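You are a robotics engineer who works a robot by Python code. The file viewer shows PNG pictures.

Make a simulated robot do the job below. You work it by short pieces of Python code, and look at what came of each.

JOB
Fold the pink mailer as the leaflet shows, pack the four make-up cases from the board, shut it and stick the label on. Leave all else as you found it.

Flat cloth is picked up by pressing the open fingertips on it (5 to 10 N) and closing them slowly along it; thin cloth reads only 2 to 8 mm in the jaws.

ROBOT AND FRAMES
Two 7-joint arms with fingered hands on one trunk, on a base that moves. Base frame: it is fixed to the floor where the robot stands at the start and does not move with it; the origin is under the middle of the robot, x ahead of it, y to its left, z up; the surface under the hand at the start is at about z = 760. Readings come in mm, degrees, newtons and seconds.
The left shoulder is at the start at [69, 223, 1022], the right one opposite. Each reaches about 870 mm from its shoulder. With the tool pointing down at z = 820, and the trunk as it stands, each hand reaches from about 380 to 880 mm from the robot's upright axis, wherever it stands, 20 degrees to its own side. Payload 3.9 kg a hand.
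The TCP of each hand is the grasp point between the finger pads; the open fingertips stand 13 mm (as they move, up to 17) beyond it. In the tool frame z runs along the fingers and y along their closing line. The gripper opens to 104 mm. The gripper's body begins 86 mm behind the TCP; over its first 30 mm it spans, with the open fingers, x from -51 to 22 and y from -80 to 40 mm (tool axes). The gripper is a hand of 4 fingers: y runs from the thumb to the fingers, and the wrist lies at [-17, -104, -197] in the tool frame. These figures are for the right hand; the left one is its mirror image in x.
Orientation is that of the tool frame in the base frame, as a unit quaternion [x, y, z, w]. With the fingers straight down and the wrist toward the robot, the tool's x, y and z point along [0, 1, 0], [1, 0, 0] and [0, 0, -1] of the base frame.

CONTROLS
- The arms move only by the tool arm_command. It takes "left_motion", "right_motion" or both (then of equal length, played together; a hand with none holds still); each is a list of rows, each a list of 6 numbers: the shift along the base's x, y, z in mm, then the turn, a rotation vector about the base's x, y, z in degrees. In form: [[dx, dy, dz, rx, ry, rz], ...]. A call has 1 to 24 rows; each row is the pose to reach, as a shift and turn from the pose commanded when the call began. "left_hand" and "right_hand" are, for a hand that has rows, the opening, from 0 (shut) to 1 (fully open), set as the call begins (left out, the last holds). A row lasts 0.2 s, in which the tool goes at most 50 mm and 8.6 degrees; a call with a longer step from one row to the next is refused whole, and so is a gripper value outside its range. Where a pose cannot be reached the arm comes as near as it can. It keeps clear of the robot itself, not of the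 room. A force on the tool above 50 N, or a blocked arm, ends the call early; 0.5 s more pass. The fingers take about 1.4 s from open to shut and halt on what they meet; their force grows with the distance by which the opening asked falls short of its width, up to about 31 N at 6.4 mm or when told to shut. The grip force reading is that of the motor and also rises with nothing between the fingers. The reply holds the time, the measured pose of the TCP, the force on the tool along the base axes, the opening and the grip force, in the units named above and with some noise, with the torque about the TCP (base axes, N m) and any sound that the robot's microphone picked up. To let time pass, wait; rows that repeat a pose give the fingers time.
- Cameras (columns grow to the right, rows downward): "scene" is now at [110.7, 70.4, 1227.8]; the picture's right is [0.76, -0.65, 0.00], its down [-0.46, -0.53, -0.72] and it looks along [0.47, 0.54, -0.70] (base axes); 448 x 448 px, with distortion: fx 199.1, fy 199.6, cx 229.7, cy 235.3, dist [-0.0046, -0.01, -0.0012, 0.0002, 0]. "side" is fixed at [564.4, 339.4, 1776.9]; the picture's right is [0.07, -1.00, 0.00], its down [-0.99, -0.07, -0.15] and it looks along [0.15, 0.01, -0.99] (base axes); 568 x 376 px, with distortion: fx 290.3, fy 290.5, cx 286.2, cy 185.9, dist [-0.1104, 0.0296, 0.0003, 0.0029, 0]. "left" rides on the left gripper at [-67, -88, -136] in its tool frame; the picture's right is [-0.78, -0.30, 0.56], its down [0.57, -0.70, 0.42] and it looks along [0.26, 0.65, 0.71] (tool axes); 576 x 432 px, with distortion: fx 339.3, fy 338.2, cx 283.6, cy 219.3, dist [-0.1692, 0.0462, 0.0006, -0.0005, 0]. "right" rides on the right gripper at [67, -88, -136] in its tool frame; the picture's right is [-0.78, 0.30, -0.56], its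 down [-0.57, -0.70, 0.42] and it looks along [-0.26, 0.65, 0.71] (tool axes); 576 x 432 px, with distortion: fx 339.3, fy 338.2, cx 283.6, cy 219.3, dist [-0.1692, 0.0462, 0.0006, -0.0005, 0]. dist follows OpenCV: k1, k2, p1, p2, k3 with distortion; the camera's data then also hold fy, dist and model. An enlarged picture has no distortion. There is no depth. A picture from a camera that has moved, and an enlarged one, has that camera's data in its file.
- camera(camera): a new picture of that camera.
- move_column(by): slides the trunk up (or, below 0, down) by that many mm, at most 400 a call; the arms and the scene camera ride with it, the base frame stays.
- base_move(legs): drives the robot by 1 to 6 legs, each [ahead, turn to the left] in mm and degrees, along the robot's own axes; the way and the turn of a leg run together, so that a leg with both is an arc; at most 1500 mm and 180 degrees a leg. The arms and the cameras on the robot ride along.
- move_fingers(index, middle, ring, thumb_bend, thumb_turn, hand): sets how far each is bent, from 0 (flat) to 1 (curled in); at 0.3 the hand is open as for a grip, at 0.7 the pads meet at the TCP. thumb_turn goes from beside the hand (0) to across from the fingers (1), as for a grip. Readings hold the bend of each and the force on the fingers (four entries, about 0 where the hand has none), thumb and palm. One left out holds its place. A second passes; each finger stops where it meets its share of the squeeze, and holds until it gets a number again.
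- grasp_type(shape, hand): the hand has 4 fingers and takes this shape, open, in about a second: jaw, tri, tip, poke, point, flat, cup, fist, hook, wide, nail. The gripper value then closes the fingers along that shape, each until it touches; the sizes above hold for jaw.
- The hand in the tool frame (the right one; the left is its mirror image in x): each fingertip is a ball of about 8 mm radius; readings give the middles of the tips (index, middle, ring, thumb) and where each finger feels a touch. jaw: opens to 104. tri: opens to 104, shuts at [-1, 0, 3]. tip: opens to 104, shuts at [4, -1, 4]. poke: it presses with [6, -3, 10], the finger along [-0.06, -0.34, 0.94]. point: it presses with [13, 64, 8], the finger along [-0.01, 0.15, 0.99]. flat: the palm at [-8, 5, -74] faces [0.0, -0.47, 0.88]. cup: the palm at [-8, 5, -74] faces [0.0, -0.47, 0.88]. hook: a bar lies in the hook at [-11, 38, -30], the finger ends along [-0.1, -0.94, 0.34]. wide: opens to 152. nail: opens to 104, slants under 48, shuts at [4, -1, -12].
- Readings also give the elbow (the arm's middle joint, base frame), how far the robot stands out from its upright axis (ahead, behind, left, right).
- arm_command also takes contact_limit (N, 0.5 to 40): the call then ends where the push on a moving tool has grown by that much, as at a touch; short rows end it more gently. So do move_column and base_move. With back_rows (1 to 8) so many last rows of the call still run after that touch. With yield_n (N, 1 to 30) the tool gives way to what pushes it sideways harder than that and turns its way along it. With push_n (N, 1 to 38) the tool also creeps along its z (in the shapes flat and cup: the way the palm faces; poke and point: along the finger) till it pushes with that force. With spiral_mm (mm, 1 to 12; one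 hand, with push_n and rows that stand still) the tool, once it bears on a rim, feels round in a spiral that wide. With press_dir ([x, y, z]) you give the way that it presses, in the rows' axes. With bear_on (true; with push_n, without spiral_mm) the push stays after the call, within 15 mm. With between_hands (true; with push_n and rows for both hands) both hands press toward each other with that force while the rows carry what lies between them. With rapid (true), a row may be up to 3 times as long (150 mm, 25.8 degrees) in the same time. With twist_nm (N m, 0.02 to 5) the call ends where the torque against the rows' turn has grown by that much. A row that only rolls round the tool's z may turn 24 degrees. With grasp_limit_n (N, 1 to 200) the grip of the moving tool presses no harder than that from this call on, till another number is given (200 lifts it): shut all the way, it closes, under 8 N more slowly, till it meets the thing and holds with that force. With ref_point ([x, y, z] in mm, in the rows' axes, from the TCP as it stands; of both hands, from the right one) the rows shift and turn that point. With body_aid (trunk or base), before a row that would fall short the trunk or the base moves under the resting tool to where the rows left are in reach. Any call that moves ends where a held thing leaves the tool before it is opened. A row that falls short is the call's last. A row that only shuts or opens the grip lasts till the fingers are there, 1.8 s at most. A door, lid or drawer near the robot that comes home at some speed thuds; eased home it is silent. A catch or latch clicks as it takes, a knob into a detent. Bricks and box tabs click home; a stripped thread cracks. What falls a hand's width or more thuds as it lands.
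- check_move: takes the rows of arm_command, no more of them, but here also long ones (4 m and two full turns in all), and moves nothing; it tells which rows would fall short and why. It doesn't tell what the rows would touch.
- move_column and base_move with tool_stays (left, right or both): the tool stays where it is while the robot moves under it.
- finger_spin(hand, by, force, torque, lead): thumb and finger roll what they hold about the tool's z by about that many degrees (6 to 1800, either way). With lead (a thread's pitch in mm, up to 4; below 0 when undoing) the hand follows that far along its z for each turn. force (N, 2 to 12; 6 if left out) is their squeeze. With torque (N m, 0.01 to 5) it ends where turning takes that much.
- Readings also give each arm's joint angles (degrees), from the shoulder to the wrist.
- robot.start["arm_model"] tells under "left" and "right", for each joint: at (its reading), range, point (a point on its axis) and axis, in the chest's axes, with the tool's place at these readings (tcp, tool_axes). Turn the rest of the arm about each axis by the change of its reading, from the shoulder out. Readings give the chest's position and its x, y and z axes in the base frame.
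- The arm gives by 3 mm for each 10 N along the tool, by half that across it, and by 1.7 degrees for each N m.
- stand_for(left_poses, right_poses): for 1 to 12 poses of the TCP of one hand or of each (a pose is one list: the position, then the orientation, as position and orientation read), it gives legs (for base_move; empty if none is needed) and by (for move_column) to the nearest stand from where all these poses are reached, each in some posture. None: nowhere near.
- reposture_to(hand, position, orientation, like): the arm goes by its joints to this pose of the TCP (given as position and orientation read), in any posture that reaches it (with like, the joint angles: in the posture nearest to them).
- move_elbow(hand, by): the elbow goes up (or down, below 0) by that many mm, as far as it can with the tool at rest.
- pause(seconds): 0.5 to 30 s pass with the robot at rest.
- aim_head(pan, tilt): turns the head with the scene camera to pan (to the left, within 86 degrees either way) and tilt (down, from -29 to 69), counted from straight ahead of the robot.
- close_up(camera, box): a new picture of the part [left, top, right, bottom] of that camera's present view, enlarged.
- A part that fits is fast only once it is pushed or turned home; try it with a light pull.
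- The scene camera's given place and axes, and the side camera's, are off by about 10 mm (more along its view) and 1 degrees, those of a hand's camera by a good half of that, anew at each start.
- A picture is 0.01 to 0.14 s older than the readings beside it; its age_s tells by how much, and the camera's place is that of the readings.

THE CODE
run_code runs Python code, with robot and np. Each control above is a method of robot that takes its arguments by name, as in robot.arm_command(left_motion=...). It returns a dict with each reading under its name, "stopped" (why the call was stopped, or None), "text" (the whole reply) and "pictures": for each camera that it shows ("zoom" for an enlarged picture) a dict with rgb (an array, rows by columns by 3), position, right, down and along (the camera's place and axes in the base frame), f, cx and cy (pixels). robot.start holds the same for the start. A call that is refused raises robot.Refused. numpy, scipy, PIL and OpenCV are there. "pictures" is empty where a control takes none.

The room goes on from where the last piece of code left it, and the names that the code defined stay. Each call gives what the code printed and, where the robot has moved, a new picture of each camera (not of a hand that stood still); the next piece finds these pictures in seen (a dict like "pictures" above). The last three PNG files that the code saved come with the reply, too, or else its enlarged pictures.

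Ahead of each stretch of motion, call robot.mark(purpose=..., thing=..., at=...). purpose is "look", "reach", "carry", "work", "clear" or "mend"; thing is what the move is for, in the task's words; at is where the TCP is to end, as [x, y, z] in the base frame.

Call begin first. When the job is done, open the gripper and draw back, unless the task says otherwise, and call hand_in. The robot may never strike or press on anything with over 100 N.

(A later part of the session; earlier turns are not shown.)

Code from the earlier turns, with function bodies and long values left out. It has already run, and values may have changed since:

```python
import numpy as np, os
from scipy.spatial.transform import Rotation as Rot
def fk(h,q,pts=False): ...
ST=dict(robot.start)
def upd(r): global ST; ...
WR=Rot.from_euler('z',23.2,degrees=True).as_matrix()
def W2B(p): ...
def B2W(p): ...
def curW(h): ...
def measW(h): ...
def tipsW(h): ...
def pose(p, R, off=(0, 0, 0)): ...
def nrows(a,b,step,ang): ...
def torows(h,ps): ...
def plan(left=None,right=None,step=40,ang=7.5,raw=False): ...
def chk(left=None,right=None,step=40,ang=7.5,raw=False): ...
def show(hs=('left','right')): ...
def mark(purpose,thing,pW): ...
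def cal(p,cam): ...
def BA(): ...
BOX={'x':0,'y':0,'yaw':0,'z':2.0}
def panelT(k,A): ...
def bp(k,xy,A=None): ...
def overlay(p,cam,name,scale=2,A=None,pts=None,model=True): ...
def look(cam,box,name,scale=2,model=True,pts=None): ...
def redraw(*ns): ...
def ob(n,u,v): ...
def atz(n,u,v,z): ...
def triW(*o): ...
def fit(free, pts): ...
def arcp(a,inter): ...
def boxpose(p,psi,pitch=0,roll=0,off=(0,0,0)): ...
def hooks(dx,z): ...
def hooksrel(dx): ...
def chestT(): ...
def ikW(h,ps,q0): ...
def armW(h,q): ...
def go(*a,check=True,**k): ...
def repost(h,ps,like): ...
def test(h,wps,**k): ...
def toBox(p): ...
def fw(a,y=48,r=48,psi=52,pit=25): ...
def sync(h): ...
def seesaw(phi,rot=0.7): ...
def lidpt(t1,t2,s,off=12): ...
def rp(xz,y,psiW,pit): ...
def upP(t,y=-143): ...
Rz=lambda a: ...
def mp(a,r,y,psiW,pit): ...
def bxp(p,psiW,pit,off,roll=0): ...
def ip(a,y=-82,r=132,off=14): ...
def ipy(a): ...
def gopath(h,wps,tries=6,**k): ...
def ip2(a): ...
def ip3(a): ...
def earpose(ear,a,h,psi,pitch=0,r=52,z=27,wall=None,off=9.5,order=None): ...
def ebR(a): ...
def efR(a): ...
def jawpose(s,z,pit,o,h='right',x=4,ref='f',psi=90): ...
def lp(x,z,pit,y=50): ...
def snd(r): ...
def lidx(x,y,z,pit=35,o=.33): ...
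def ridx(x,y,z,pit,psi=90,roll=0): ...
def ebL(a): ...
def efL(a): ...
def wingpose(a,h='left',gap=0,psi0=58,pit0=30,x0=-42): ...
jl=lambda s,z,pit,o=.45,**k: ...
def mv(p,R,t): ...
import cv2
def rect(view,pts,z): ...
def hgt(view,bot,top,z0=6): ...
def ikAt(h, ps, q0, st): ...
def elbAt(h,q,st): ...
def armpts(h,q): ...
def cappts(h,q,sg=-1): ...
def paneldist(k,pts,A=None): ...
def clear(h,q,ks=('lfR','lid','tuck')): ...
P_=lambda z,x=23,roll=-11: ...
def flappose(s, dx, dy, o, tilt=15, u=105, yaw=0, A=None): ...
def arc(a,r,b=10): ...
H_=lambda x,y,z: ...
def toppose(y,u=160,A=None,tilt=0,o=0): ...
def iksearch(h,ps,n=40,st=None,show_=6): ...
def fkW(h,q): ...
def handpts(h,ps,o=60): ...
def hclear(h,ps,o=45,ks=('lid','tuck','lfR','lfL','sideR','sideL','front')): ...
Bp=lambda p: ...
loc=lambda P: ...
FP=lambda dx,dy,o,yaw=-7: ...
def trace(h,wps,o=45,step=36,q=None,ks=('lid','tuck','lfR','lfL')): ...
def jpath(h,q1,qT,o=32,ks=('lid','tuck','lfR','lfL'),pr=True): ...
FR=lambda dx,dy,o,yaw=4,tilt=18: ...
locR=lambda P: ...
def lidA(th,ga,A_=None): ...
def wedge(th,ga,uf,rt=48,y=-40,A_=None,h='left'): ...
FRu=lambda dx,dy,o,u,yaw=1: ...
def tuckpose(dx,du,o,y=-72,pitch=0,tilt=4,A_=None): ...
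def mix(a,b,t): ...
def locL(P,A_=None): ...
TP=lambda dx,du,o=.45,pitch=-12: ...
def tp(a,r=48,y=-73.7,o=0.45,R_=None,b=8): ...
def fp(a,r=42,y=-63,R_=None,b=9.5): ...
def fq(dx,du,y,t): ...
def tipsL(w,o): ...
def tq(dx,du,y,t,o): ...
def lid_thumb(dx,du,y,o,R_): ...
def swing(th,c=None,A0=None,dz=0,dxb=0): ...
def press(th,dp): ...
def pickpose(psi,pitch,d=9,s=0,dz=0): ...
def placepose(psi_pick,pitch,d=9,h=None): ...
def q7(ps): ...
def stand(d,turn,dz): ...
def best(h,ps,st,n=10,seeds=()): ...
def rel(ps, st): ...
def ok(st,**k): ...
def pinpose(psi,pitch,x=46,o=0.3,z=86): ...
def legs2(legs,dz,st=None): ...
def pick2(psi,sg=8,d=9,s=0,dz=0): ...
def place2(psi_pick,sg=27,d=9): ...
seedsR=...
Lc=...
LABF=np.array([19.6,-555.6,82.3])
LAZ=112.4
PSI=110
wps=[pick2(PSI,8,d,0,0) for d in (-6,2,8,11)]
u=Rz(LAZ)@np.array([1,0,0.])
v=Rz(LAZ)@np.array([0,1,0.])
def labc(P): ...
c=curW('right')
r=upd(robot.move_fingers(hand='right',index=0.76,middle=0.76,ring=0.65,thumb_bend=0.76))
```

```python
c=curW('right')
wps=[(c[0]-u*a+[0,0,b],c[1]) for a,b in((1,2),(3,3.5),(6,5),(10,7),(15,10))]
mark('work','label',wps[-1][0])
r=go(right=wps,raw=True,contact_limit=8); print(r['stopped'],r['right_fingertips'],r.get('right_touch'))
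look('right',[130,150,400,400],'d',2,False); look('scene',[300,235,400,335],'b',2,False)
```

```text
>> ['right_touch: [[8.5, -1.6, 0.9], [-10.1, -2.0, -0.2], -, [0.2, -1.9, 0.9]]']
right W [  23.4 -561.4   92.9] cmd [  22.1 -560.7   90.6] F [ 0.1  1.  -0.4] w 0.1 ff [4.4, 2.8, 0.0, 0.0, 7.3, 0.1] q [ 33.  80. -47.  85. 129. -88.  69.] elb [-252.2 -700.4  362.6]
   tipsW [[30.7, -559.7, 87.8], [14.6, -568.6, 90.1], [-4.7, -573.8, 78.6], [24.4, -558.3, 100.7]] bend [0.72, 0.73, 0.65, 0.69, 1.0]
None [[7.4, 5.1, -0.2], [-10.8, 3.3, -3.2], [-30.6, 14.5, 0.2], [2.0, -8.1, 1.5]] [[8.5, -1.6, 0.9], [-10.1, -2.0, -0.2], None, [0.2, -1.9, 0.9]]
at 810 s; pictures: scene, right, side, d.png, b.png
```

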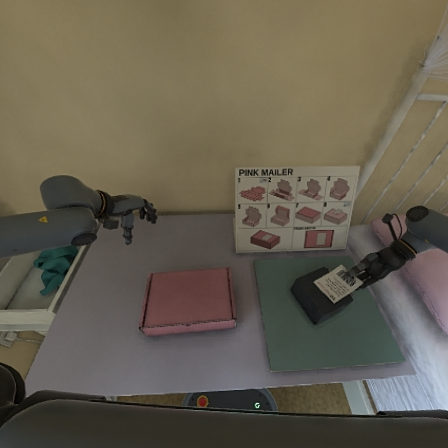

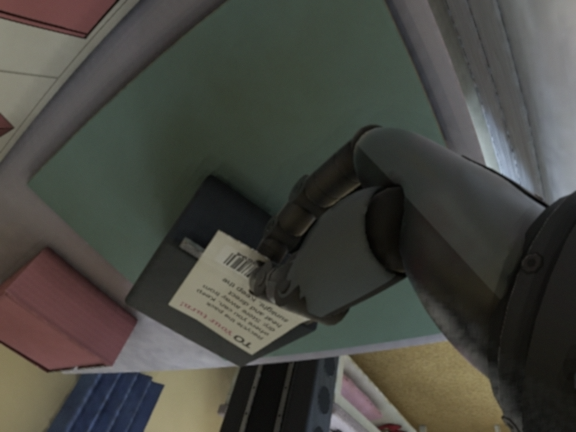

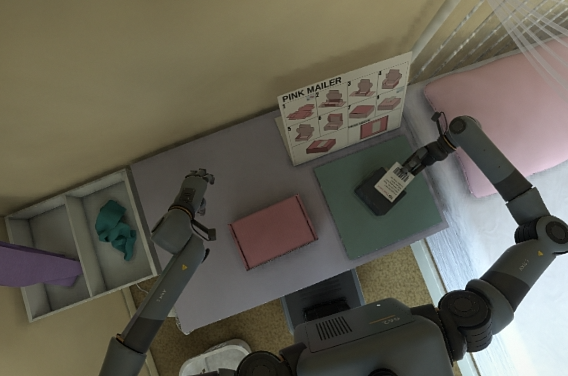

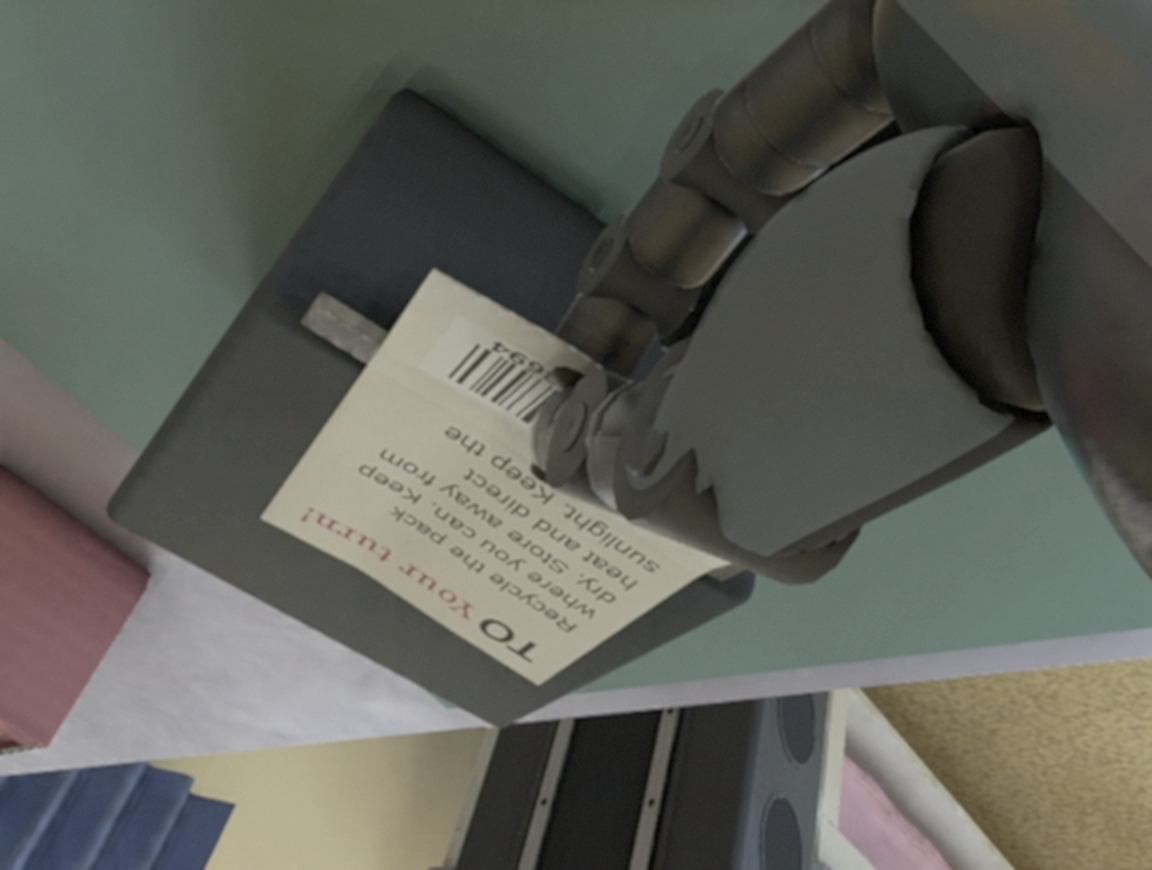

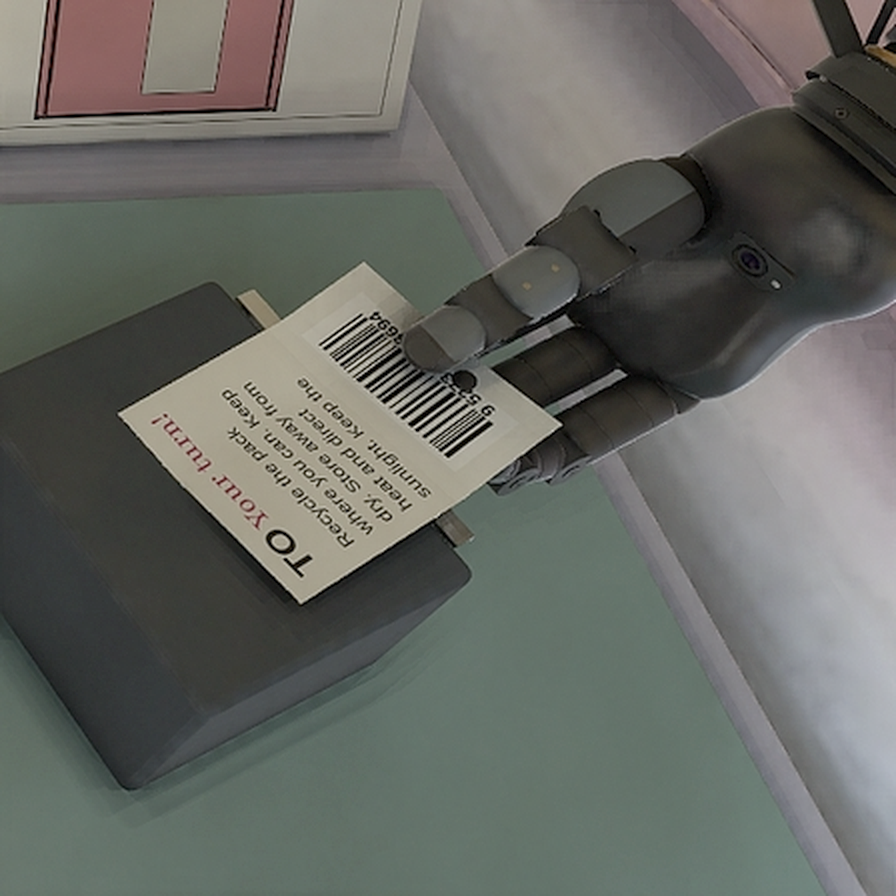

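```python
c=curW('right')
wps=[(c[0]+[0,0,b]+u*a,c[1]) for a,b in((0,10),(0,25),(2,45),(6,65),(12,85))]
mark('carry','label',wps[-1][0])
r=go(right=wps,raw=True); print(r['stopped'],r['right_fingertips'],r.get('right_touch'))
look('right',[100,150,400,432],'d',2,False); look('scene',[305,205,405,305],'b',2,False); look('side',[350,140,470,230],'a',1.6,False)
```

```text
>> ['right_touch: [[8.3, -0.5, 2.0], [-8.9, -1.5, 0.9], -, [1.2, -1.7, 0.6]]']
right W [  17.8 -549.5  177.5] cmd [  17.6 -549.6  175.6] F [-0.4  0.2  0.2] w 0.1 ff [4.5, 2.8, 0.0, 0.0, 7.4, 0.0] q [ 36.  90. -44.  95. 136. -90.  76.] elb [-271.6 -708.7  413.2]
   tipsW [[25.0, -547.8, 172.4], [8.9, -556.7, 174.7], [-10.4, -561.8, 163.2], [18.8, -546.4, 185.3]] bend [0.72, 0.73, 0.65, 0.69, 1.0]
None [[7.4, 5.1, -0.2], [-10.8, 3.3, -3.2], [-30.6, 14.5, 0.2], [2.0, -8.1, 1.5]] [[8.3, -0.5, 2.0], [-8.9, -1.5, 0.9], None, [1.2, -1.7, 0.6]]
at 811 s; pictures: scene, right, side, d.png, b.png, a.png
```

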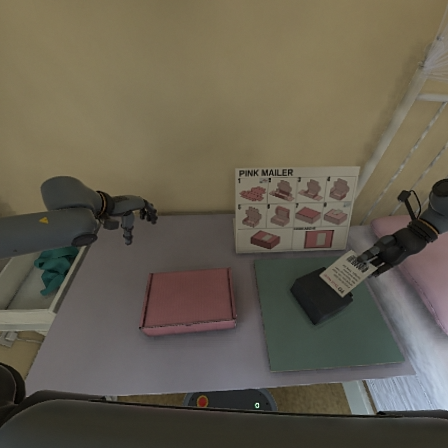

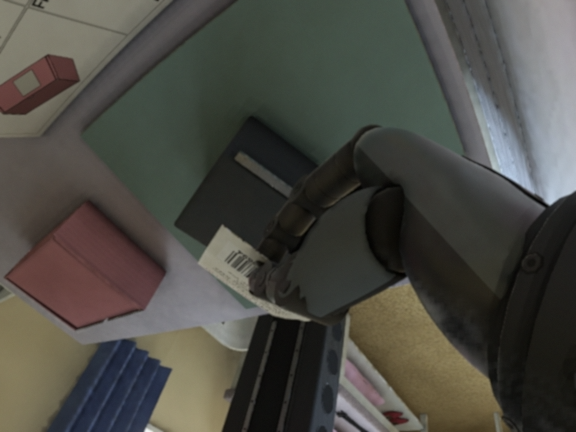

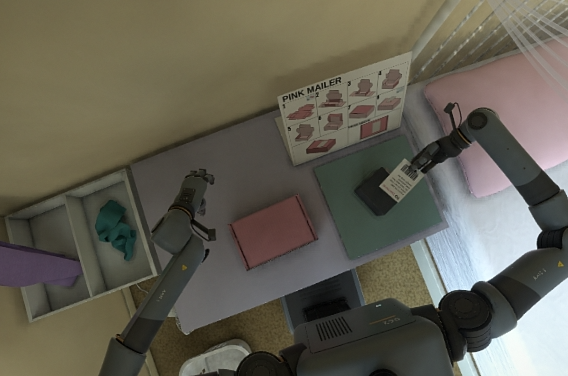

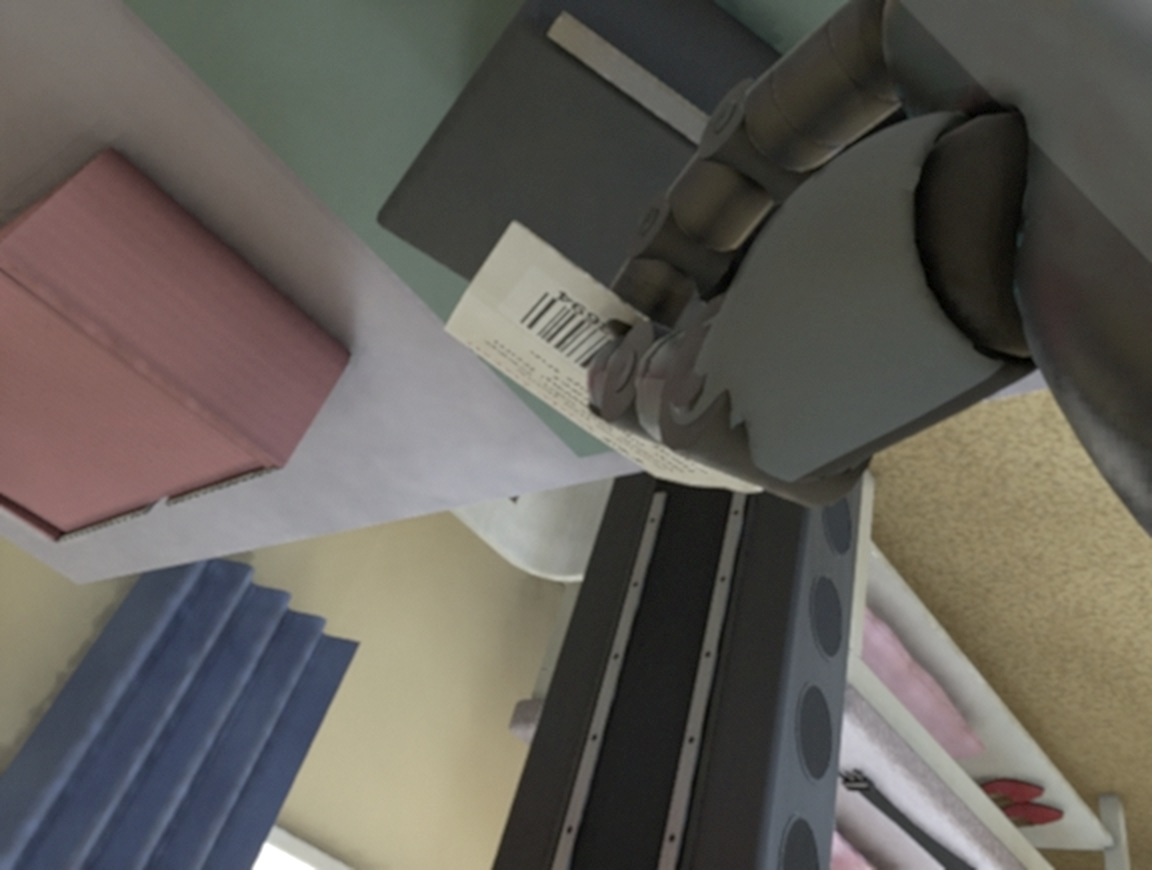

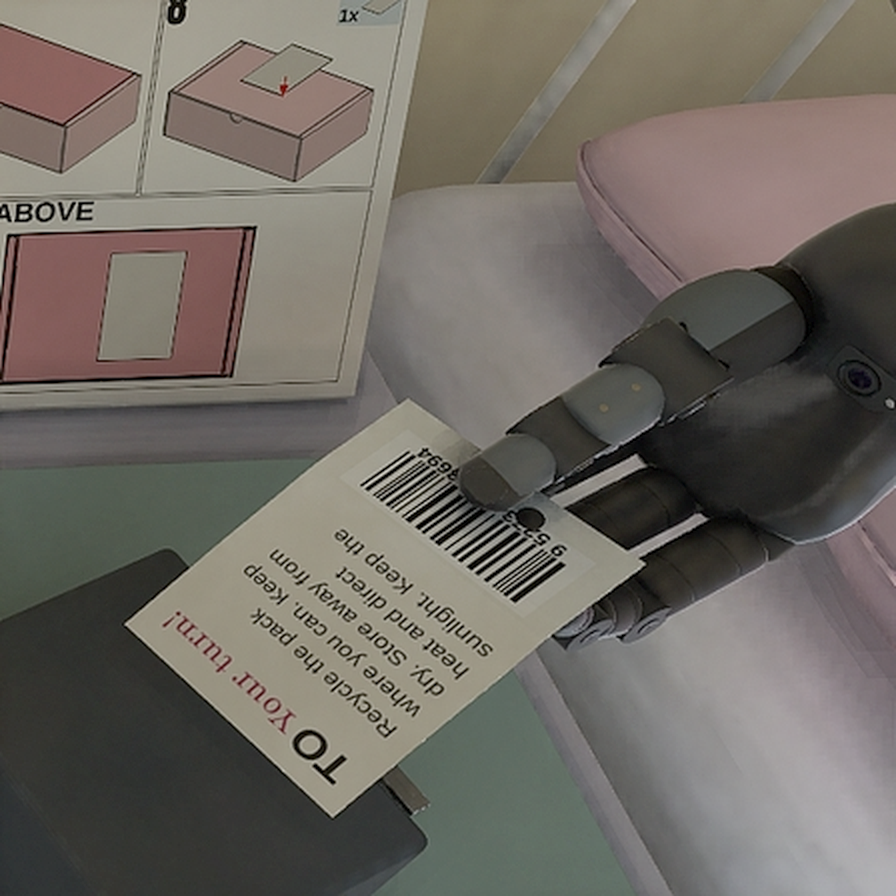

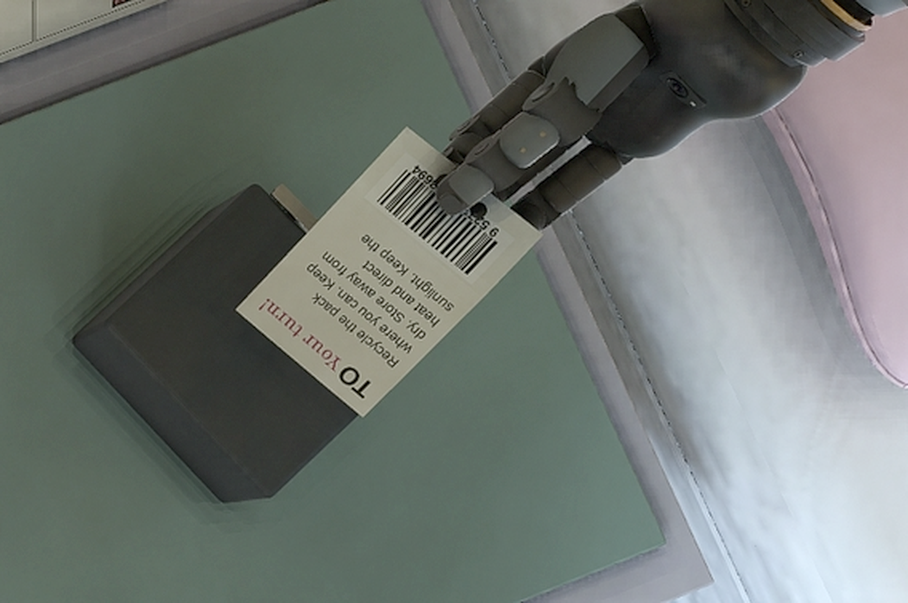

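```python
L2=[triW(('a',407,127),('b',409,399),('d',515,221)),triW(('a',543,230),('b',645,562)),triW(('a',363,416),('b',335,817)),triW(('a',235,309),('b',125,624))]
for x in L2: print(x)
print(triW(('a',235,309),('b',125,624),('d',446,327)), triW(('a',407,127),('b',409,399)))
P=np.array([x[0] for x in L2]); pR,RR=measW('right'); LT=(P-pR)@RR; print(LT.round(1))
print([np.linalg.norm(P[i]-P[(i+1)%4]).round(1) for i in range(4)])
ax=(P[2]+P[3]-P[0]-P[1])/2; print('axis az',np.degrees(np.arctan2(ax[1],ax[0])),'slope',np.degrees(np.arctan2(-ax[2],np.hypot(*ax[:2]))))
look('scene',[125,250,255,350],'b',2,False); look('side',[220,185,330,280],'a',1.6,False)
```

```text
(array([  55. , -540.2,  175.9]), array([0.6, 0.2, 0.8]))
(array([  -9.8, -575.4,  184.4]), array([0.2, 0.2]))
(array([ -62.7, -484.6,  138.6]), array([0.3, 0.3]))
(array([   4.7, -450.2,  129.6]), array([0.1, 0.1]))
(array([   4.2, -450.1,  130. ]), array([0.6, 0.2, 0.8])) (array([  55.5, -540.3,  175.5]), array([0.1, 0.1]))
[[ 38.2   2.   -3.8]
 [-34.8  -4.6 -15.5]
 [-53.   26.4  93.3]
 [ 22.3  33.7 103.5]]
[np.float64(74.2), np.float64(114.6), np.float64(76.3), np.float64(113.0)]
axis az 119.73059138904398 slope 23.885025073036754
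at 811 s; pictures: b.png, a.png
```

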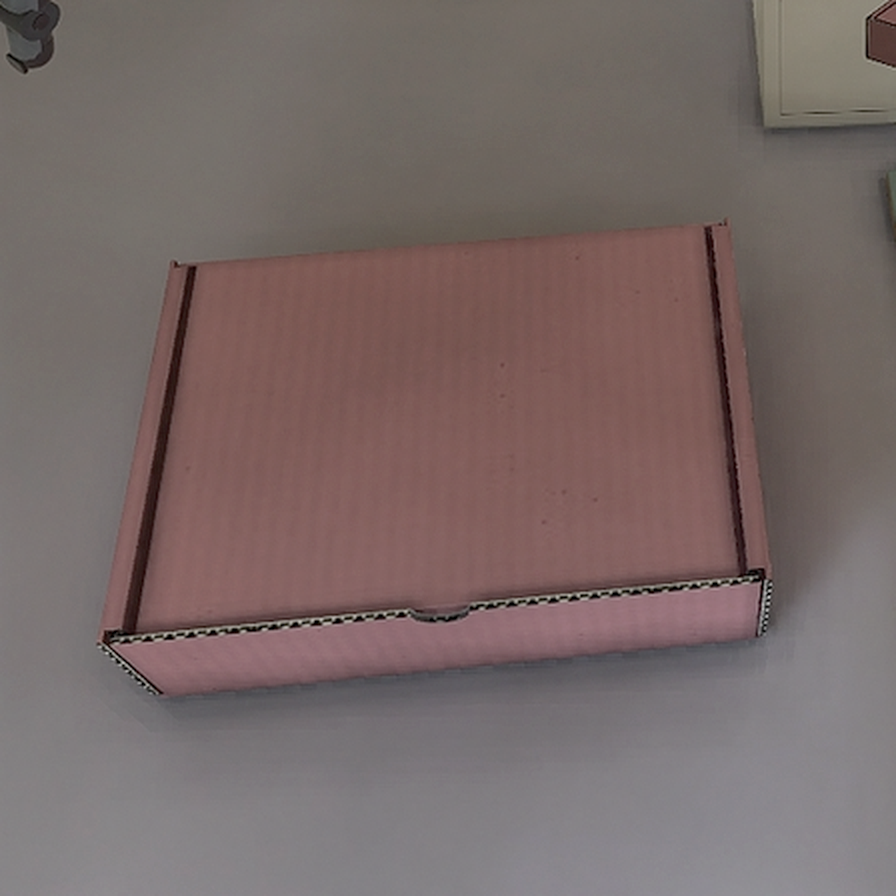

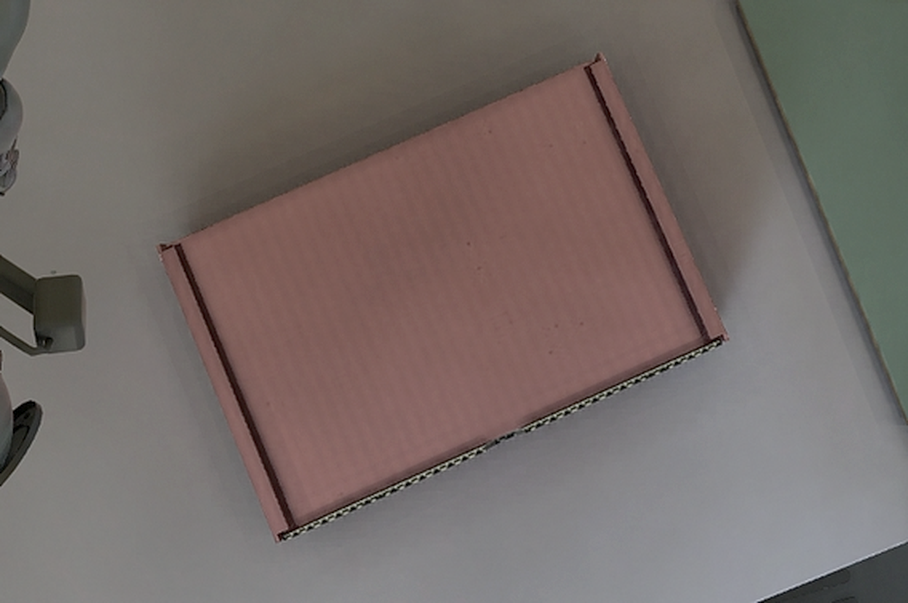

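```python
Q=[triW(('a',183,245),('b',197,266)),triW(('a',584,66),('b',704,226)),triW(('a',726,340),('b',770,573)),triW(('a',279,539),('b',103,641))]
for x in Q: print(x)
rect('a',[(159,246),(602,54),(728,340),(277,540)],76); rect('b',[(171,262),(727,219),(772,575),(99,643)],76)
look('scene',[298,224,342,254],'c',2,False)
```

```text
(array([51. , 23.9, 80. ]), array([0.2, 0.2]))
(array([  69. , -199.9,   75.1]), array([0.3, 0.3]))
(array([ -86.7, -220.9,   78.7]), array([0.7, 0.7]))
(array([-103.4,   24.8,   76. ]), array([0.2, 0.2]))
[[55.0, 36.0, 76.0], [71.7, -211.0, 76.0], [-87.3, -221.4, 76.0], [-103.5, 25.7, 76.0]] c [-16.  -92.7  76. ] len [np.float64(247.6), np.float64(159.4), np.float64(247.6), np.float64(158.8)] ang [np.float64(-86.1), np.float64(-176.3), np.float64(93.7), np.float64(3.7)]
[[55.6, 37.7, 76.0], [71.9, -210.1, 76.0], [-86.5, -222.4, 76.0], [-104.2, 26.2, 76.0]] c [-15.8 -92.1  76. ] len [np.float64(248.4), np.float64(158.8), np.float64(249.3), np.float64(160.2)] ang [np.float64(-86.2), np.float64(-175.6), np.float64(94.1), np.float64(4.1)]
at 811 s; pictures: c.png
```

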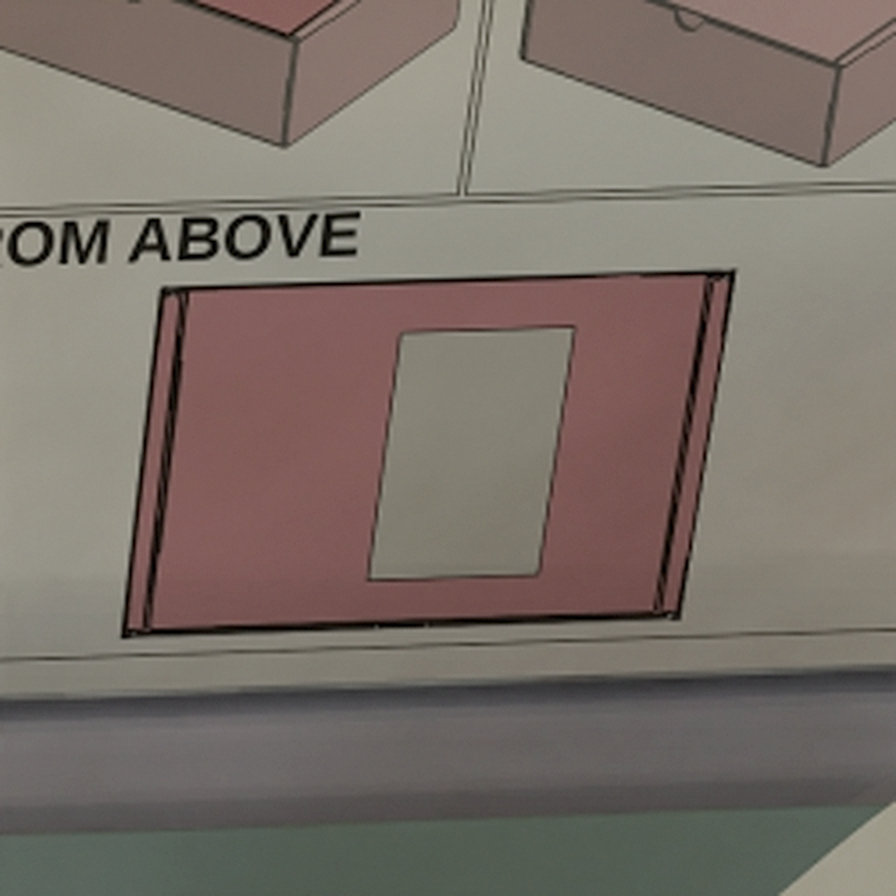

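```python
H=cv2.getPerspectiveTransform(np.float32([(163,289),(735,271),(679,618),(124,636)]),np.float32([(79.7,124.2),(79.7,-124.2),(-79.7,-124.2),(-79.7,124.2)]))
LL=cv2.perspectiveTransform(np.float32([[(401,334),(576,326),(538,574),(369,580)]]),H)[0]; print(LL.round(1),LL.mean(0))
BOX.update(x=-16.,y=-92.4,yaw=3.9,lid=92.,tuck=92.)
def labelpose(LT,slope,h=0,xfar=None,y=None):
    # tool pose that puts the label's far edge at height h over the lid, its axis along box x, level across
    f=(LT[2]+LT[3])/2; n=(LT[0]+LT[1])/2; e1=(f-n)/np.linalg.norm(f-n); e2=LT[2]-LT[3]; e2-=e1*(e2@e1); e2/=np.linalg.norm(e2)
    Ml=np.c_[e1,e2,np.cross(e1,e2)]; s=np.radians(slope); a=np.array([np.cos(s),0,-np.sin(s)]); b=np.array([0,1.,0])
    R=Rz(BOX['yaw'])@np.c_[a,b,np.cross(a,b)]@Ml.T
    return pose(Bp((XF if xfar is None else xfar,YL if y is None else y,ZL+h)),R,f)
XF=float(LL.mean(0)[0])+57; YL=float(LL.mean(0)[1]); ZL=76
KN=np.array([[7,22,-9],[-11,24,-10],[-30,30,-10],[7,36,-30],[-11,44,-30],[-32,46,-32],[-11,28,-83],[-35,28,-83]])
for sl in (24,28,32):
    w=labelpose(LT,sl); print(sl,toBox(w[0]).round(1),w[1].round(2).tolist(),toBox(w[0]+KN@w[1].T).round()[:,[0,2]].tolist())
```

```text
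[[ 56.1  17.9]
 [ 57.2 -58.3]
 [-56.7 -57.8]
 [-56.9  17.5]] [ -0.1 -20.2]
24 [-37.5 -19.9 119.6] [[-0.05, -0.13, 0.99], [-0.99, -0.1, -0.06], [0.11, -0.99, -0.12]] [[-50.0, 100.0], [-49.0, 96.0], [-48.0, 88.0], [-73.0, 89.0], [-72.0, 79.0], [-72.0, 75.0], [-122.0, 101.0], [-119.0, 98.0]]
28 [-34.2 -19.9 126.1] [[-0.04, -0.2, 0.98], [-0.99, -0.11, -0.06], [0.12, -0.97, -0.19]] [[-48.0, 107.0], [-48.0, 103.0], [-47.0, 95.0], [-72.0, 98.0], [-71.0, 88.0], [-71.0, 84.0], [-120.0, 114.0], [-117.0, 111.0]]
32 [-30.5 -19.9 132.3] [[-0.03, -0.27, 0.96], [-0.99, -0.11, -0.06], [0.13, -0.96, -0.26]] [[-46.0, 114.0], [-46.0, 111.0], [-45.0, 102.0], [-70.0, 107.0], [-70.0, 97.0], [-71.0, 93.0], [-117.0, 126.0], [-114.0, 123.0]]
at 811 s; pictures: none, as the robot has not moved
```

```python
c,Rc=chestT(); cw=B2W(c); hd=np.degrees(np.arctan2(*(WR.T@Rc[:,0])[[1,0]])); STN=(cw[0],cw[1],hd,cw[2]); print(np.round(STN))
hov=labelpose(LT,31,22); cR=curW('right')
def carry(t):
    p,R=mix(cR,hov,t); return p+np.array([25*np.sin(np.pi*t),0,12*np.sin(np.pi*t)]),R
for tm,dz in ((0.5,200),(0.5,130),(0.5,0)):
    q=np.array(ST['right_joint angles']); print('dz',dz)
    for t in np.linspace(0,1,9):
        sts=[STN] if t<tm else ([(STN[0],STN[1],STN[2],STN[3]+k*dz) for k in (0,.33,.66,1)] if t==tm else [(STN[0],STN[1],STN[2],STN[3]+dz)])
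        for st in sts: q,e=ikAt('right',carry(t),q,st)
        print('  ',round(t,2),carry(t)[0].round(),round(e,1),q.round(),elbAt('right',q,st).round())
def dab(x,y=-20,z=0,psi=0,pitch=-10,o=0.45): return boxpose((x,y,ZL+9.5+z),psi,pitch,0,(11,8+52*o,3.5))
for dz in (130,200):
    st=(STN[0],STN[1],STN[2],STN[3]+dz)
    for x in (50,-50): print(dz,x,best('left',dab(x),st,2,[ST['left_joint angles'],[60,60,-70,130,50,-90,100]])[:3])
```

```text
[-395. -197.   -4.  398.]
dz 200
   0.0 [  18. -550.  176.] 0.0 [ 35.  90. -44.  95. 136. -90.  75.] [-270. -709.  410.]
   0.12 [  19. -495.  177.] 0.2 [ 31.  99. -43. 111. 141. -70.  89.] [-301. -711.  444.]
   0.25 [  19. -441.  178.] 0.0 [ 29. 106. -42. 128. 139. -49. 105.] [-320. -706.  475.]
   0.38 [  17. -386.  178.] 0.4 [-12. 100.  -2. 143. 108. -36. 144.] [-345. -711.  445.]
   0.5 [  11. -332.  176.] 0.1 [-28. -19.  -7. 124.  19. -83. 108.] [-424. -316.  341.]
   0.62 [   1. -278.  172.] 0.0 [-43. -22. -27. 124.   1. -63. 123.] [-473. -281.  379.]
   0.75 [ -12. -223.  167.] 0.0 [-54. -22. -43. 115. -25. -43. 151.] [-504. -263.  412.]
   0.88 [ -29. -169.  160.] 32.5 [-59. -22. -49. 107. -41. -33. 171.] [-518. -254.  431.]
   1.0 [ -46. -114.  153.] 90.9 [-65. -22. -52. 105. -37. -26. 171.] [-529. -246.  450.]
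dz 130
   0.0 [  18. -550.  176.] 0.0 [ 35.  90. -44.  95. 136. -90.  75.] [-270. -709.  410.]
   0.12 [  19. -495.  177.] 0.2 [ 31.  99. -43. 111. 141. -70.  89.] [-301. -711.  444.]
   0.25 [  19. -441.  178.] 0.0 [ 29. 106. -42. 128. 139. -49. 105.] [-320. -706.  475.]
   0.38 [  17. -386.  178.] 0.4 [-12. 100.  -2. 143. 108. -36. 144.] [-345. -711.  445.]
   0.5 [  11. -332.  176.] 0.0 [-27. -21. -10. 134.  15. -93. 114.] [-417. -308.  272.]
   0.62 [   1. -278.  172.] 0.0 [-44. -22. -34. 134.  -5. -72. 128.] [-477. -276.  314.]
   0.75 [ -12. -223.  167.] 0.0 [-58. -22. -52. 125. -30. -52. 151.] [-515. -254.  357.]
   0.88 [ -29. -169.  160.] 27.8 [-65. -22. -59. 116. -47. -42. 171.] [-529. -244.  383.]
   1.0 [ -46. -114.  153.] 90.9 [-65. -22. -60. 113. -43. -40. 171.] [-529. -243.  383.]
dz 0
   0.0 [  18. -550.  176.] 0.0 [ 35.  90. -44.  95. 136. -90.  75.] [-270. -709.  410.]
   0.12 [  19. -495.  177.] 0.2 [ 31.  99. -43. 111. 141. -70.  89.] [-301. -711.  444.]
   0.25 [  19. -441.  178.] 0.0 [ 29. 106. -42. 128. 139. -49. 105.] [-320. -706.  475.]
   0.38 [  17. -386.  178.] 0.4 [-12. 100.  -2. 143. 108. -36. 144.] [-345. -711.  445.]
   0.5 [  11. -332.  176.] 23.0 [ -10.  -22.  -10.  143.   11. -114.  126.] [-345. -311.  131.]
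   0.62 [   1. -278.  172.] 24.2 [-43. -22. -47. 143. -30. -93. 123.] [-472. -272.  183.]
   0.75 [ -12. -223.  167.] 0.1 [-52. -22. -67. 138. -43. -75. 157.] [-501. -257.  214.]
   0.88 [ -29. -169.  160.] 25.8 [-65. -22. -78. 128. -59. -62. 171.] [-531. -238.  260.]
   1.0 [ -46. -114.  153.] 104.3 [-65. -22. -81. 121. -60. -68. 171.] [-531. -238.  262.]
130 50 [(16, [33, 56, -82, 128, 12, -78, 99], [-147, 219, 385]), (15, [42, 58, -91, 129, 14, -76, 105], [-121, 217, 413]), (8, [-26, -15, -30, 117, -32, -74, 20], [-403, -65, 266])]
130 -50 [(9, [4, 49, -74, 135, -11, -87, 89], [-264, 215, 317]), (7, [31, 56, -96, 137, -1, -86, 109], [-162, 224, 377])]
200 50 [(35, [-15, 12, -39, 109, -19, -71, 48], [-361, 66, 316]), (29, [27, 50, -83, 115, 5, -71, 99], [-163, 203, 422]), (28, [38, 52, -94, 116, 8, -69, 107], [-126, 200, 452])]
200 -50 [(23, [-4, 42, -69, 121, -17, -76, 85], [-307, 193, 364]), (21, [18, 50, -89, 123, -9, -78, 104], [-208, 213, 404]), (20, [33, 52, -103, 124, -4, -78, 116], [-150, 205, 435])]
at 811 s; pictures: none, as the robot has not moved
```

```python
m1=(np.array([35,-215,185.]),Rz(-12)@cR[1])
for dz in (200,250):
    q=np.array(ST['right_joint angles']); print('dz',dz)
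    for t in np.linspace(0,1,5):
        q,e=ikAt('right',mix(cR,m1,t),q,STN); print('  ',round(e,1),q.round(),elbAt('right',q,STN).round())
    for k in (.25,.5,.75,1):
        st=(STN[0],STN[1],STN[2],STN[3]+k*dz); q,e=ikAt('right',m1,q,st)
    print('  up',round(e,1),q.round(),elbAt('right',q,st).round())
    for t in np.linspace(0,1,17)[1:]:
        q,e=ikAt('right',mix(m1,hov,t),q,st)
        if round(t*16)%2==0: print('  ',round(t,2),round(e,1),q.round(),elbAt('right',q,st).round())
    print(best('right',hov,st,6,seedsR)[:6])
print(test('right',[m1]))
```

```text
dz 200
   0.0 [ 35.  90. -44.  95. 136. -90.  75.] [-270. -709.  410.]
   0.2 [ 36.  90. -44. 108. 136. -79.  88.] [-269. -709.  411.]
   0.2 [ 39.  86. -45. 118. 131. -69. 102.] [-253. -705.  399.]
   0.2 [ 44.  78. -49. 125. 121. -60. 118.] [-221. -694.  378.]
   0.3 [ 50.  68. -56. 128. 107. -54. 136.] [-176. -668.  355.]
  up 0.1 [ 39.  52. -70. 107.  96. -44. 119.] [-176. -628.  462.]
   0.12 0.1 [ 35.  54. -75. 116.  72. -33. 147.] [-195. -638.  458.]
   0.25 0.0 [ 20.  49. -68. 120.  41. -37. 171.] [-250. -626.  408.]
   0.38 0.0 [ -4.  31. -54. 120.  19. -51. 171.] [-353. -552.  337.]
   0.5 0.0 [-20.  13. -51. 117.  -2. -54. 171.] [-430. -457.  323.]
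   0.62 0.1 [-36.  -5. -50. 110. -24. -48. 171.] [-486. -351.  354.]
   0.75 9.3 [-55. -22. -51. 103. -42. -36. 171.] [-507. -258.  418.]
   0.88 50.6 [-61. -22. -51. 105. -40. -31. 171.] [-520. -251.  435.]
   1.0 90.9 [-65. -22. -52. 105. -37. -26. 171.] [-529. -246.  450.]
[(23, [-2, 0, -65, 101, 141, 86, 58], [-338, -400, 309]), (22, [-3, -1, -79, 86, -43, -84, -103], [-348, -388, 310]), (18, [50, 2, -112, 96, 11, -97, -60], [-123, -396, 398]), (13, [81, -10, -126, 100, 40, -85, -34], [-70, -311, 517]), (11, [83, -12, -113, 85, -135, 82, 128], [-75, -293, 527]), (1, [-48, -22, -52, 103, 111, 50, 32], [-488, -265, 398])]
dz 250
   0.0 [ 35.  90. -44.  95. 136. -90.  75.] [-270. -709.  410.]
   0.2 [ 36.  90. -44. 108. 136. -79.  88.] [-269. -709.  411.]
   0.2 [ 39.  86. -45. 118. 131. -69. 102.] [-253. -705.  399.]
   0.2 [ 44.  78. -49. 125. 121. -60. 118.] [-221. -694.  378.]
   0.3 [ 50.  68. -56. 128. 107. -54. 136.] [-176. -668.  355.]
  up 0.1 [ 37.  47. -71.  98.  96. -43. 113.] [-176. -610.  489.]
   0.12 0.2 [ 34.  49. -77. 107.  74. -30. 141.] [-194. -621.  486.]
   0.25 0.0 [ 21.  46. -73. 111.  40. -30. 170.] [-243. -614.  448.]
   0.38 0.2 [ -3.  30. -56. 111.  19. -43. 170.] [-349. -548.  385.]
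   0.5 0.1 [-19.  12. -50. 108.  -2. -46. 171.] [-426. -456.  371.]
   0.62 0.1 [-35.  -7. -46. 101. -23. -41. 171.] [-477. -348.  400.]
   0.75 13.6 [-50. -22. -44.  96. -38. -30. 171.] [-493. -266.  451.]
   0.88 54.6 [-54. -22. -45.  97. -35. -27. 171.] [-504. -262.  463.]
   1.0 94.6 [-59. -22. -45.  98. -31. -22. 171.] [-516. -256.  476.]
[(24, [40, 1, -112, 85, 3, -91, -64], [-161, -397, 417]), (23, [-2, 0, -65, 92, 141, 79, 63], [-334, -396, 359]), (21, [-2, -2, -79, 76, -43, -78, -97], [-344, -385, 360]), (16, [63, -7, -126, 89, 26, -86, -44], [-99, -345, 491]), (10, [74, -13, -132, 90, 38, -80, -34], [-88, -304, 535]), (8, [-31, -15, -50, 93, 118, 57, 45], [-448, -313, 400])]
every row is in reach
at 811 s; pictures: scene, side
```

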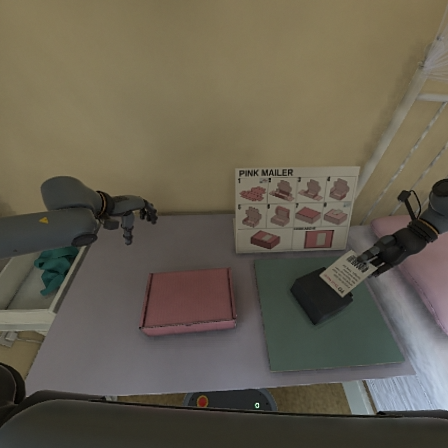

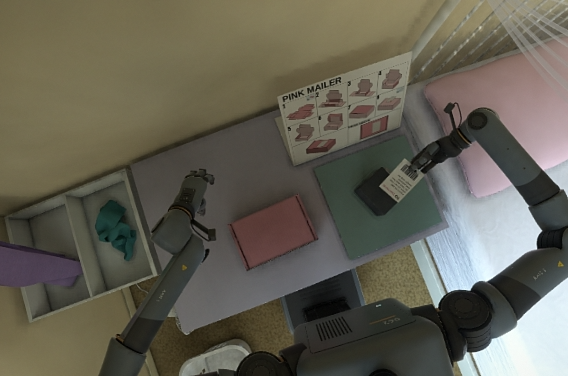

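```python
q0=np.array(ST['right_joint angles'])
for name,M in (('a',(hov[0]+[30,0,50],Rz(12)@hov[1])),('b',(hov[0]+[50,-10,60],Rz(25)@Rot.from_rotvec([0,-0.15,0]).as_matrix()@hov[1]))):
    S=best('right',M,STN,0,[[-2,0,-65,101,141,86,58],[-10,0,-65,110,141,100,40],[10,10,-70,110,150,100,50]]); print(name,S)
    if not S: continue
    qT=np.array(S[0][1],float)
    for t in np.linspace(0,1,9):
        q=q0+(qT-q0)*t; p,R=fkW('right',q); C=p+LT@R.T
        print('   ',p.round(),'lab min z',C[:,2].min().round(),'far',C[2:].mean(0).round(),'tool y',R[:,1].round(2),'elb',armpts('right',q)[0][3].round(),'wr',armpts('right',q)[0][5].round())
```

```text
a [(5, [3, -11, -58, 131, 143, 110, 19], [-308, -345, 121]), (2, [9, -9, -57, 130, 148, 113, 23], [-279, -358, 122]), (2, [9, -9, -57, 130, 148, 113, 23], [-278, -358, 122])]
    [  18. -551.  178.] lab min z 130.0 far [ -29. -469.  135.] tool y [ 0.1 -0.1 -1. ] elb [-271. -709.  412.] wr [  65. -725.  309.]
    [  66. -429.  122.] lab min z 81.0 far [  37. -334.   89.] tool y [ 0.3  0.1 -0.9] elb [-247. -698.  350.] wr [  69. -632.  213.]
    [  97. -313.  104.] lab min z 73.0 far [  89. -210.   91.] tool y [ 0.5  0.2 -0.8] elb [-234. -675.  289.] wr [  50. -527.  145.]
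    [ 114. -220.  117.] lab min z 94.0 far [ 132. -118.  123.] tool y [ 0.7  0.2 -0.7] elb [-231. -639.  231.] wr [  14. -419.  108.]
    [ 121. -159.  143.] lab min z 120.0 far [168. -69. 164.] tool y [ 0.7  0.1 -0.7] elb [-237. -592.  182.] wr [ -32. -317.  106.]
    [ 116. -128.  168.] lab min z 149.0 far [189. -58. 191.] tool y [ 0.7 -0.  -0.7] elb [-250. -536.  144.] wr [ -80. -230.  136.]
    [  94. -118.  184.] lab min z 171.0 far [186. -71. 192.] tool y [ 0.5 -0.1 -0.9] elb [-268. -475.  121.] wr [-124. -163.  192.]
    [  51. -116.  193.] lab min z 168.0 far [148. -86. 173.] tool y [ 0.2 -0.2 -1. ] elb [-288. -411.  113.] wr [-160. -123.  267.]
    [ -15. -116.  206.] lab min z 152.0 far [ 71. -92. 152.] tool y [-0.2 -0.2 -1. ] elb [-306. -347.  120.] wr [-185. -110.  349.]
b [(6, [3, 0, -51, 138, 158, 97, 13], [-305, -404, 111]), (1, [10, 3, -51, 137, 163, 99, 19], [-273, -422, 115]), (1, [10, 4, -51, 137, 163, 100, 19], [-271, -423, 116])]
    [  18. -551.  178.] lab min z 130.0 far [ -29. -469.  135.] tool y [ 0.1 -0.1 -1. ] elb [-271. -709.  412.] wr [  65. -725.  309.]
    [  60. -430.  135.] lab min z 96.0 far [  28. -336.  104.] tool y [ 0.3  0.1 -0.9] elb [-251. -701.  356.] wr [  68. -634.  224.]
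    [  86. -318.  128.] lab min z 99.0 far [  74. -216.  117.] tool y [ 0.5  0.3 -0.8] elb [-239. -682.  301.] wr [  49. -535.  163.]
    [ 102. -232.  146.] lab min z 123.0 far [ 114. -129.  155.] tool y [ 0.7  0.3 -0.7] elb [-236. -653.  247.] wr [  15. -436.  132.]
    [ 111. -176.  173.] lab min z 149.0 far [149. -82. 196.] tool y [ 0.7  0.2 -0.7] elb [-241. -615.  200.] wr [ -28. -345.  130.]
    [ 110. -147.  195.] lab min z 175.0 far [174. -69. 221.] tool y [ 0.7  0.1 -0.7] elb [-253. -569.  161.] wr [ -74. -268.  156.]
    [  94. -135.  206.] lab min z 193.0 far [178. -75. 219.] tool y [ 0.5 -0.1 -0.8] elb [-269. -517.  132.] wr [-116. -211.  203.]
    [  60. -131.  210.] lab min z 192.0 far [151. -83. 198.] tool y [ 0.3 -0.1 -0.9] elb [-287. -461.  115.] wr [-151. -176.  266.]
    [   5. -129.  214.] lab min z 172.0 far [ 90. -84. 173.] tool y [-0.1 -0.1 -1. ] elb [-306. -404.  110.] wr [-179. -167.  334.]
at 811 s; pictures: none, as the robot has not moved
```

```python
def fkAt(h,q,st):
    t,Rt=fk(h,np.array(q,float))[:2]; Rs=Rz(st[2]); return Rs@t+np.array([st[0],st[1],st[3]]),Rs@Rt
print(fkAt('right',q0,STN)[0],measW('right')[0])
st=(STN[0],STN[1],STN[2],STN[3]+230)
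for m1 in ((np.array([10,-300,200.]),Rz(-10)@cR[1]),(np.array([0,-260,215.]),Rz(-20)@cR[1])):
    q=q0.copy()
    for t in np.linspace(0,1,5): q,e=ikAt('right',mix(cR,m1,t),q,STN)
    print('m1',round(e,1),q.round(),elbAt('right',q,STN).round())
    for k in (.25,.5,.75,1): q,e=ikAt('right',m1,q,(STN[0],STN[1],STN[2],STN[3]+k*230))
    print('up',round(e,1),q.round(),elbAt('right',q,st).round())
    M=(hov[0]+[0,0,25],hov[1]); S=best('right',M,st,0,[[-2,0,-65,95,141,82,60]]); print(S); qT=np.array(S[0][1],float)
    for t in np.linspace(0,1,9):
        p,R=fkAt('right',q+(qT-q)*t,st); C=p+LT@R.T
        print('   ',p.round(),'lab min z',C[:,2].min().round(),'far',C[2:].mean(0).round(),'tool y',R[:,1].round(2))
```

```text
[  18.  -550.7  178.1] [  17.8 -549.5  177.5]
m1 0.1 [ 43.  83. -47. 131. 123. -58. 120.] [-240. -701.  397.]
up 0.1 [ 31.  61. -64. 107. 105. -49. 103.] [-219. -663.  507.]
[(23, [-2, 0, -65, 100, 141, 85, 58], [-339, -400, 339])]
    [  10. -300.  200.] lab min z 152.0 far [ -22. -211.  157.] tool y [ 0.  -0.1 -1. ]
    [  24. -224.  211.] lab min z 187.0 far [  10. -123.  189.] tool y [ 0.1  0.1 -1. ]
    [  41. -170.  227.] lab min z 220.0 far [ 50. -66. 224.] tool y [ 0.2  0.2 -0.9]
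    [  57. -138.  238.] lab min z 231.0 far [ 92. -40. 250.] tool y [ 0.3  0.3 -0.9]
    [  68. -123.  240.] lab min z 234.0 far [128. -40. 256.] tool y [ 0.4  0.3 -0.9]
    [  66. -120.  230.] lab min z 227.0 far [148. -56. 241.] tool y [ 0.4  0.2 -0.9]
    [  48. -121.  212.] lab min z 205.0 far [143. -78. 207.] tool y [ 0.2  0.1 -1. ]
    [  12. -120.  193.] lab min z 163.0 far [109. -98. 165.] tool y [ 0. -0. -1.]
    [ -41. -114.  182.] lab min z 128.0 far [  47. -108.  128.] tool y [-0.2 -0.1 -1. ]
m1 0.0 [ 45.  85. -49. 142. 112. -46. 141.] [-243. -702.  406.]
up 0.1 [ 31.  64. -70. 119.  89. -35. 126.] [-225. -669.  513.]
[(23, [-2, 0, -65, 100, 141, 85, 58], [-339, -400, 339])]
    [  -0. -260.  215.] lab min z 167.0 far [ -16. -167.  172.] tool y [-0.  -0.1 -1. ]
    [   9. -193.  239.] lab min z 222.0 far [  6. -90. 222.] tool y [ 0.1  0.1 -1. ]
    [  25. -149.  263.] lab min z 258.0 far [ 42. -47. 270.] tool y [ 0.2  0.3 -0.9]
    [  43. -128.  277.] lab min z 271.0 far [ 83. -34. 299.] tool y [ 0.3  0.4 -0.9]
    [  57. -122.  276.] lab min z 272.0 far [121. -44. 303.] tool y [ 0.4  0.3 -0.8]
    [  60. -124.  260.] lab min z 255.0 far [144. -66. 280.] tool y [ 0.4  0.2 -0.9]
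    [  45. -127.  233.] lab min z 228.0 far [142. -90. 234.] tool y [ 0.3  0.1 -0.9]
    [  11. -125.  204.] lab min z 176.0 far [ 110. -105.  179.] tool y [ 0.1 -0.  -1. ]
    [ -41. -114.  182.] lab min z 128.0 far [  47. -108.  128.] tool y [-0.2 -0.1 -1. ]
at 811 s; pictures: none, as the robot has not moved
```

```python
m1=(np.array([45,-235,190.]),Rz(-10)@cR[1])
mark('carry','label',hov[0])
r=gopath('right',[m1],step=30); print(r['stopped'])
r=upd(robot.move_column(by=230,tool_stays='both')); print(r['stopped']); sync('left'); sync('right'); show()
c,Rc=chestT(); print(B2W(c))
q=np.array(ST['right_joint angles']); M=(hov[0]+[0,0,20],hov[1]); qT,e=ikW('right',M,[-2,0,-65,100,141,85,58]); print(qT.round(),e)
pL,RL=measW('left'); LP=np.vstack([tipsW('left'),pL+RL@np.array([-67,-88,-136]),pL+RL@np.array([0,0,-80])])
for t in np.linspace(0,1,9):
    p,R=fkW('right',q+(qT-q)*t); C=p+LT@R.T
    print('   ',p.round(),'lab min z',C[:,2].min().round(),'far',C[2:].mean(0).round(),'to left',np.linalg.norm(C[:,None]-LP[None],axis=2).min().round())
```

```text
>> ['right_touch: [[8.0, 0.1, 0.5], [-9.6, -2.8, 1.6], -, [2.0, -1.9, 1.2]]']
right W [  44.1 -234.1  189.4] cmd [  45. -235.  190.] F [0.4 0.  0. ] w 0.1 ff [4.2, 2.7, 0.0, 0.0, 7.4, 0.1] q [ 50.  69. -53. 125. 112. -58. 130.] elb [-181.7 -670.9  354.2]
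   tipsW [[51.6, -233.7, 184.4], [34.2, -239.7, 186.6], [14.4, -241.5, 174.9], [45.6, -231.2, 197.2]] bend [0.72, 0.73, 0.65, 0.69, 1.0]
None
None
left W [159.5  46.1 168.7] cmd [159.5  46.1 168.7] F [-0.4 -0.8  0.5] w 77.9 ff [0.0, 0.0, 0.0, 0.0, 0.0, 0.1] q [ 25.  74. -68. 103.  16. -17.  59.] elb [-192.5  277.9  537.6]
   tipsW [[181.5, 25.8, 167.0], [193.2, 41.8, 168.6], [196.8, 62.1, 170.7], [105.8, 78.6, 163.1]] bend [0.54, 0.51, 0.56, 0.35, 1.0]
right W [  44.1 -234.7  189. ] cmd [  44.1 -234.7  189. ] F [0.7 0.1 0.2] w 0.1 ff [4.2, 2.8, 0.1, 0.0, 7.3, 0.0] q [ 38.  50. -68. 100. 100. -47. 110.] elb [-173.7 -623.8  479.9]
   tipsW [[51.6, -234.2, 184.0], [34.2, -240.2, 186.2], [14.4, -242.1, 174.5], [45.6, -231.7, 196.8]] bend [0.72, 0.73, 0.65, 0.69, 1.0]
[-395.1 -196.4  623.3]
[ -2.   0. -65. 100. 141.  85.  58.] 0.035038927274730174
    [  45. -234.  190.] lab min z 142.0 far [  13. -146.  146.] to left 209.0
    [  45. -162.  207.] lab min z 185.0 far [ 29. -61. 187.] to left 141.0
    [  52. -113.  228.] lab min z 222.0 far [ 58. -10. 229.] to left 84.0
    [ 62. -88. 243.] lab min z 236.0 far [ 94.  10. 259.] to left 46.0
    [ 70. -82. 247.] lab min z 241.0 far [127.   2. 267.] to left 64.0
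    [ 67. -88. 236.] lab min z 233.0 far [147. -23. 250.] to left 53.0
    [  48. -100.  215.] lab min z 209.0 far [142. -56. 212.] to left 83.0
    [  10. -110.  190.] lab min z 161.0 far [108. -87. 163.] to left 112.0
    [ -46. -114.  173.] lab min z 118.0 far [  42. -109.  118.] to left 169.0
at 818 s; pictures: scene, right, side
```

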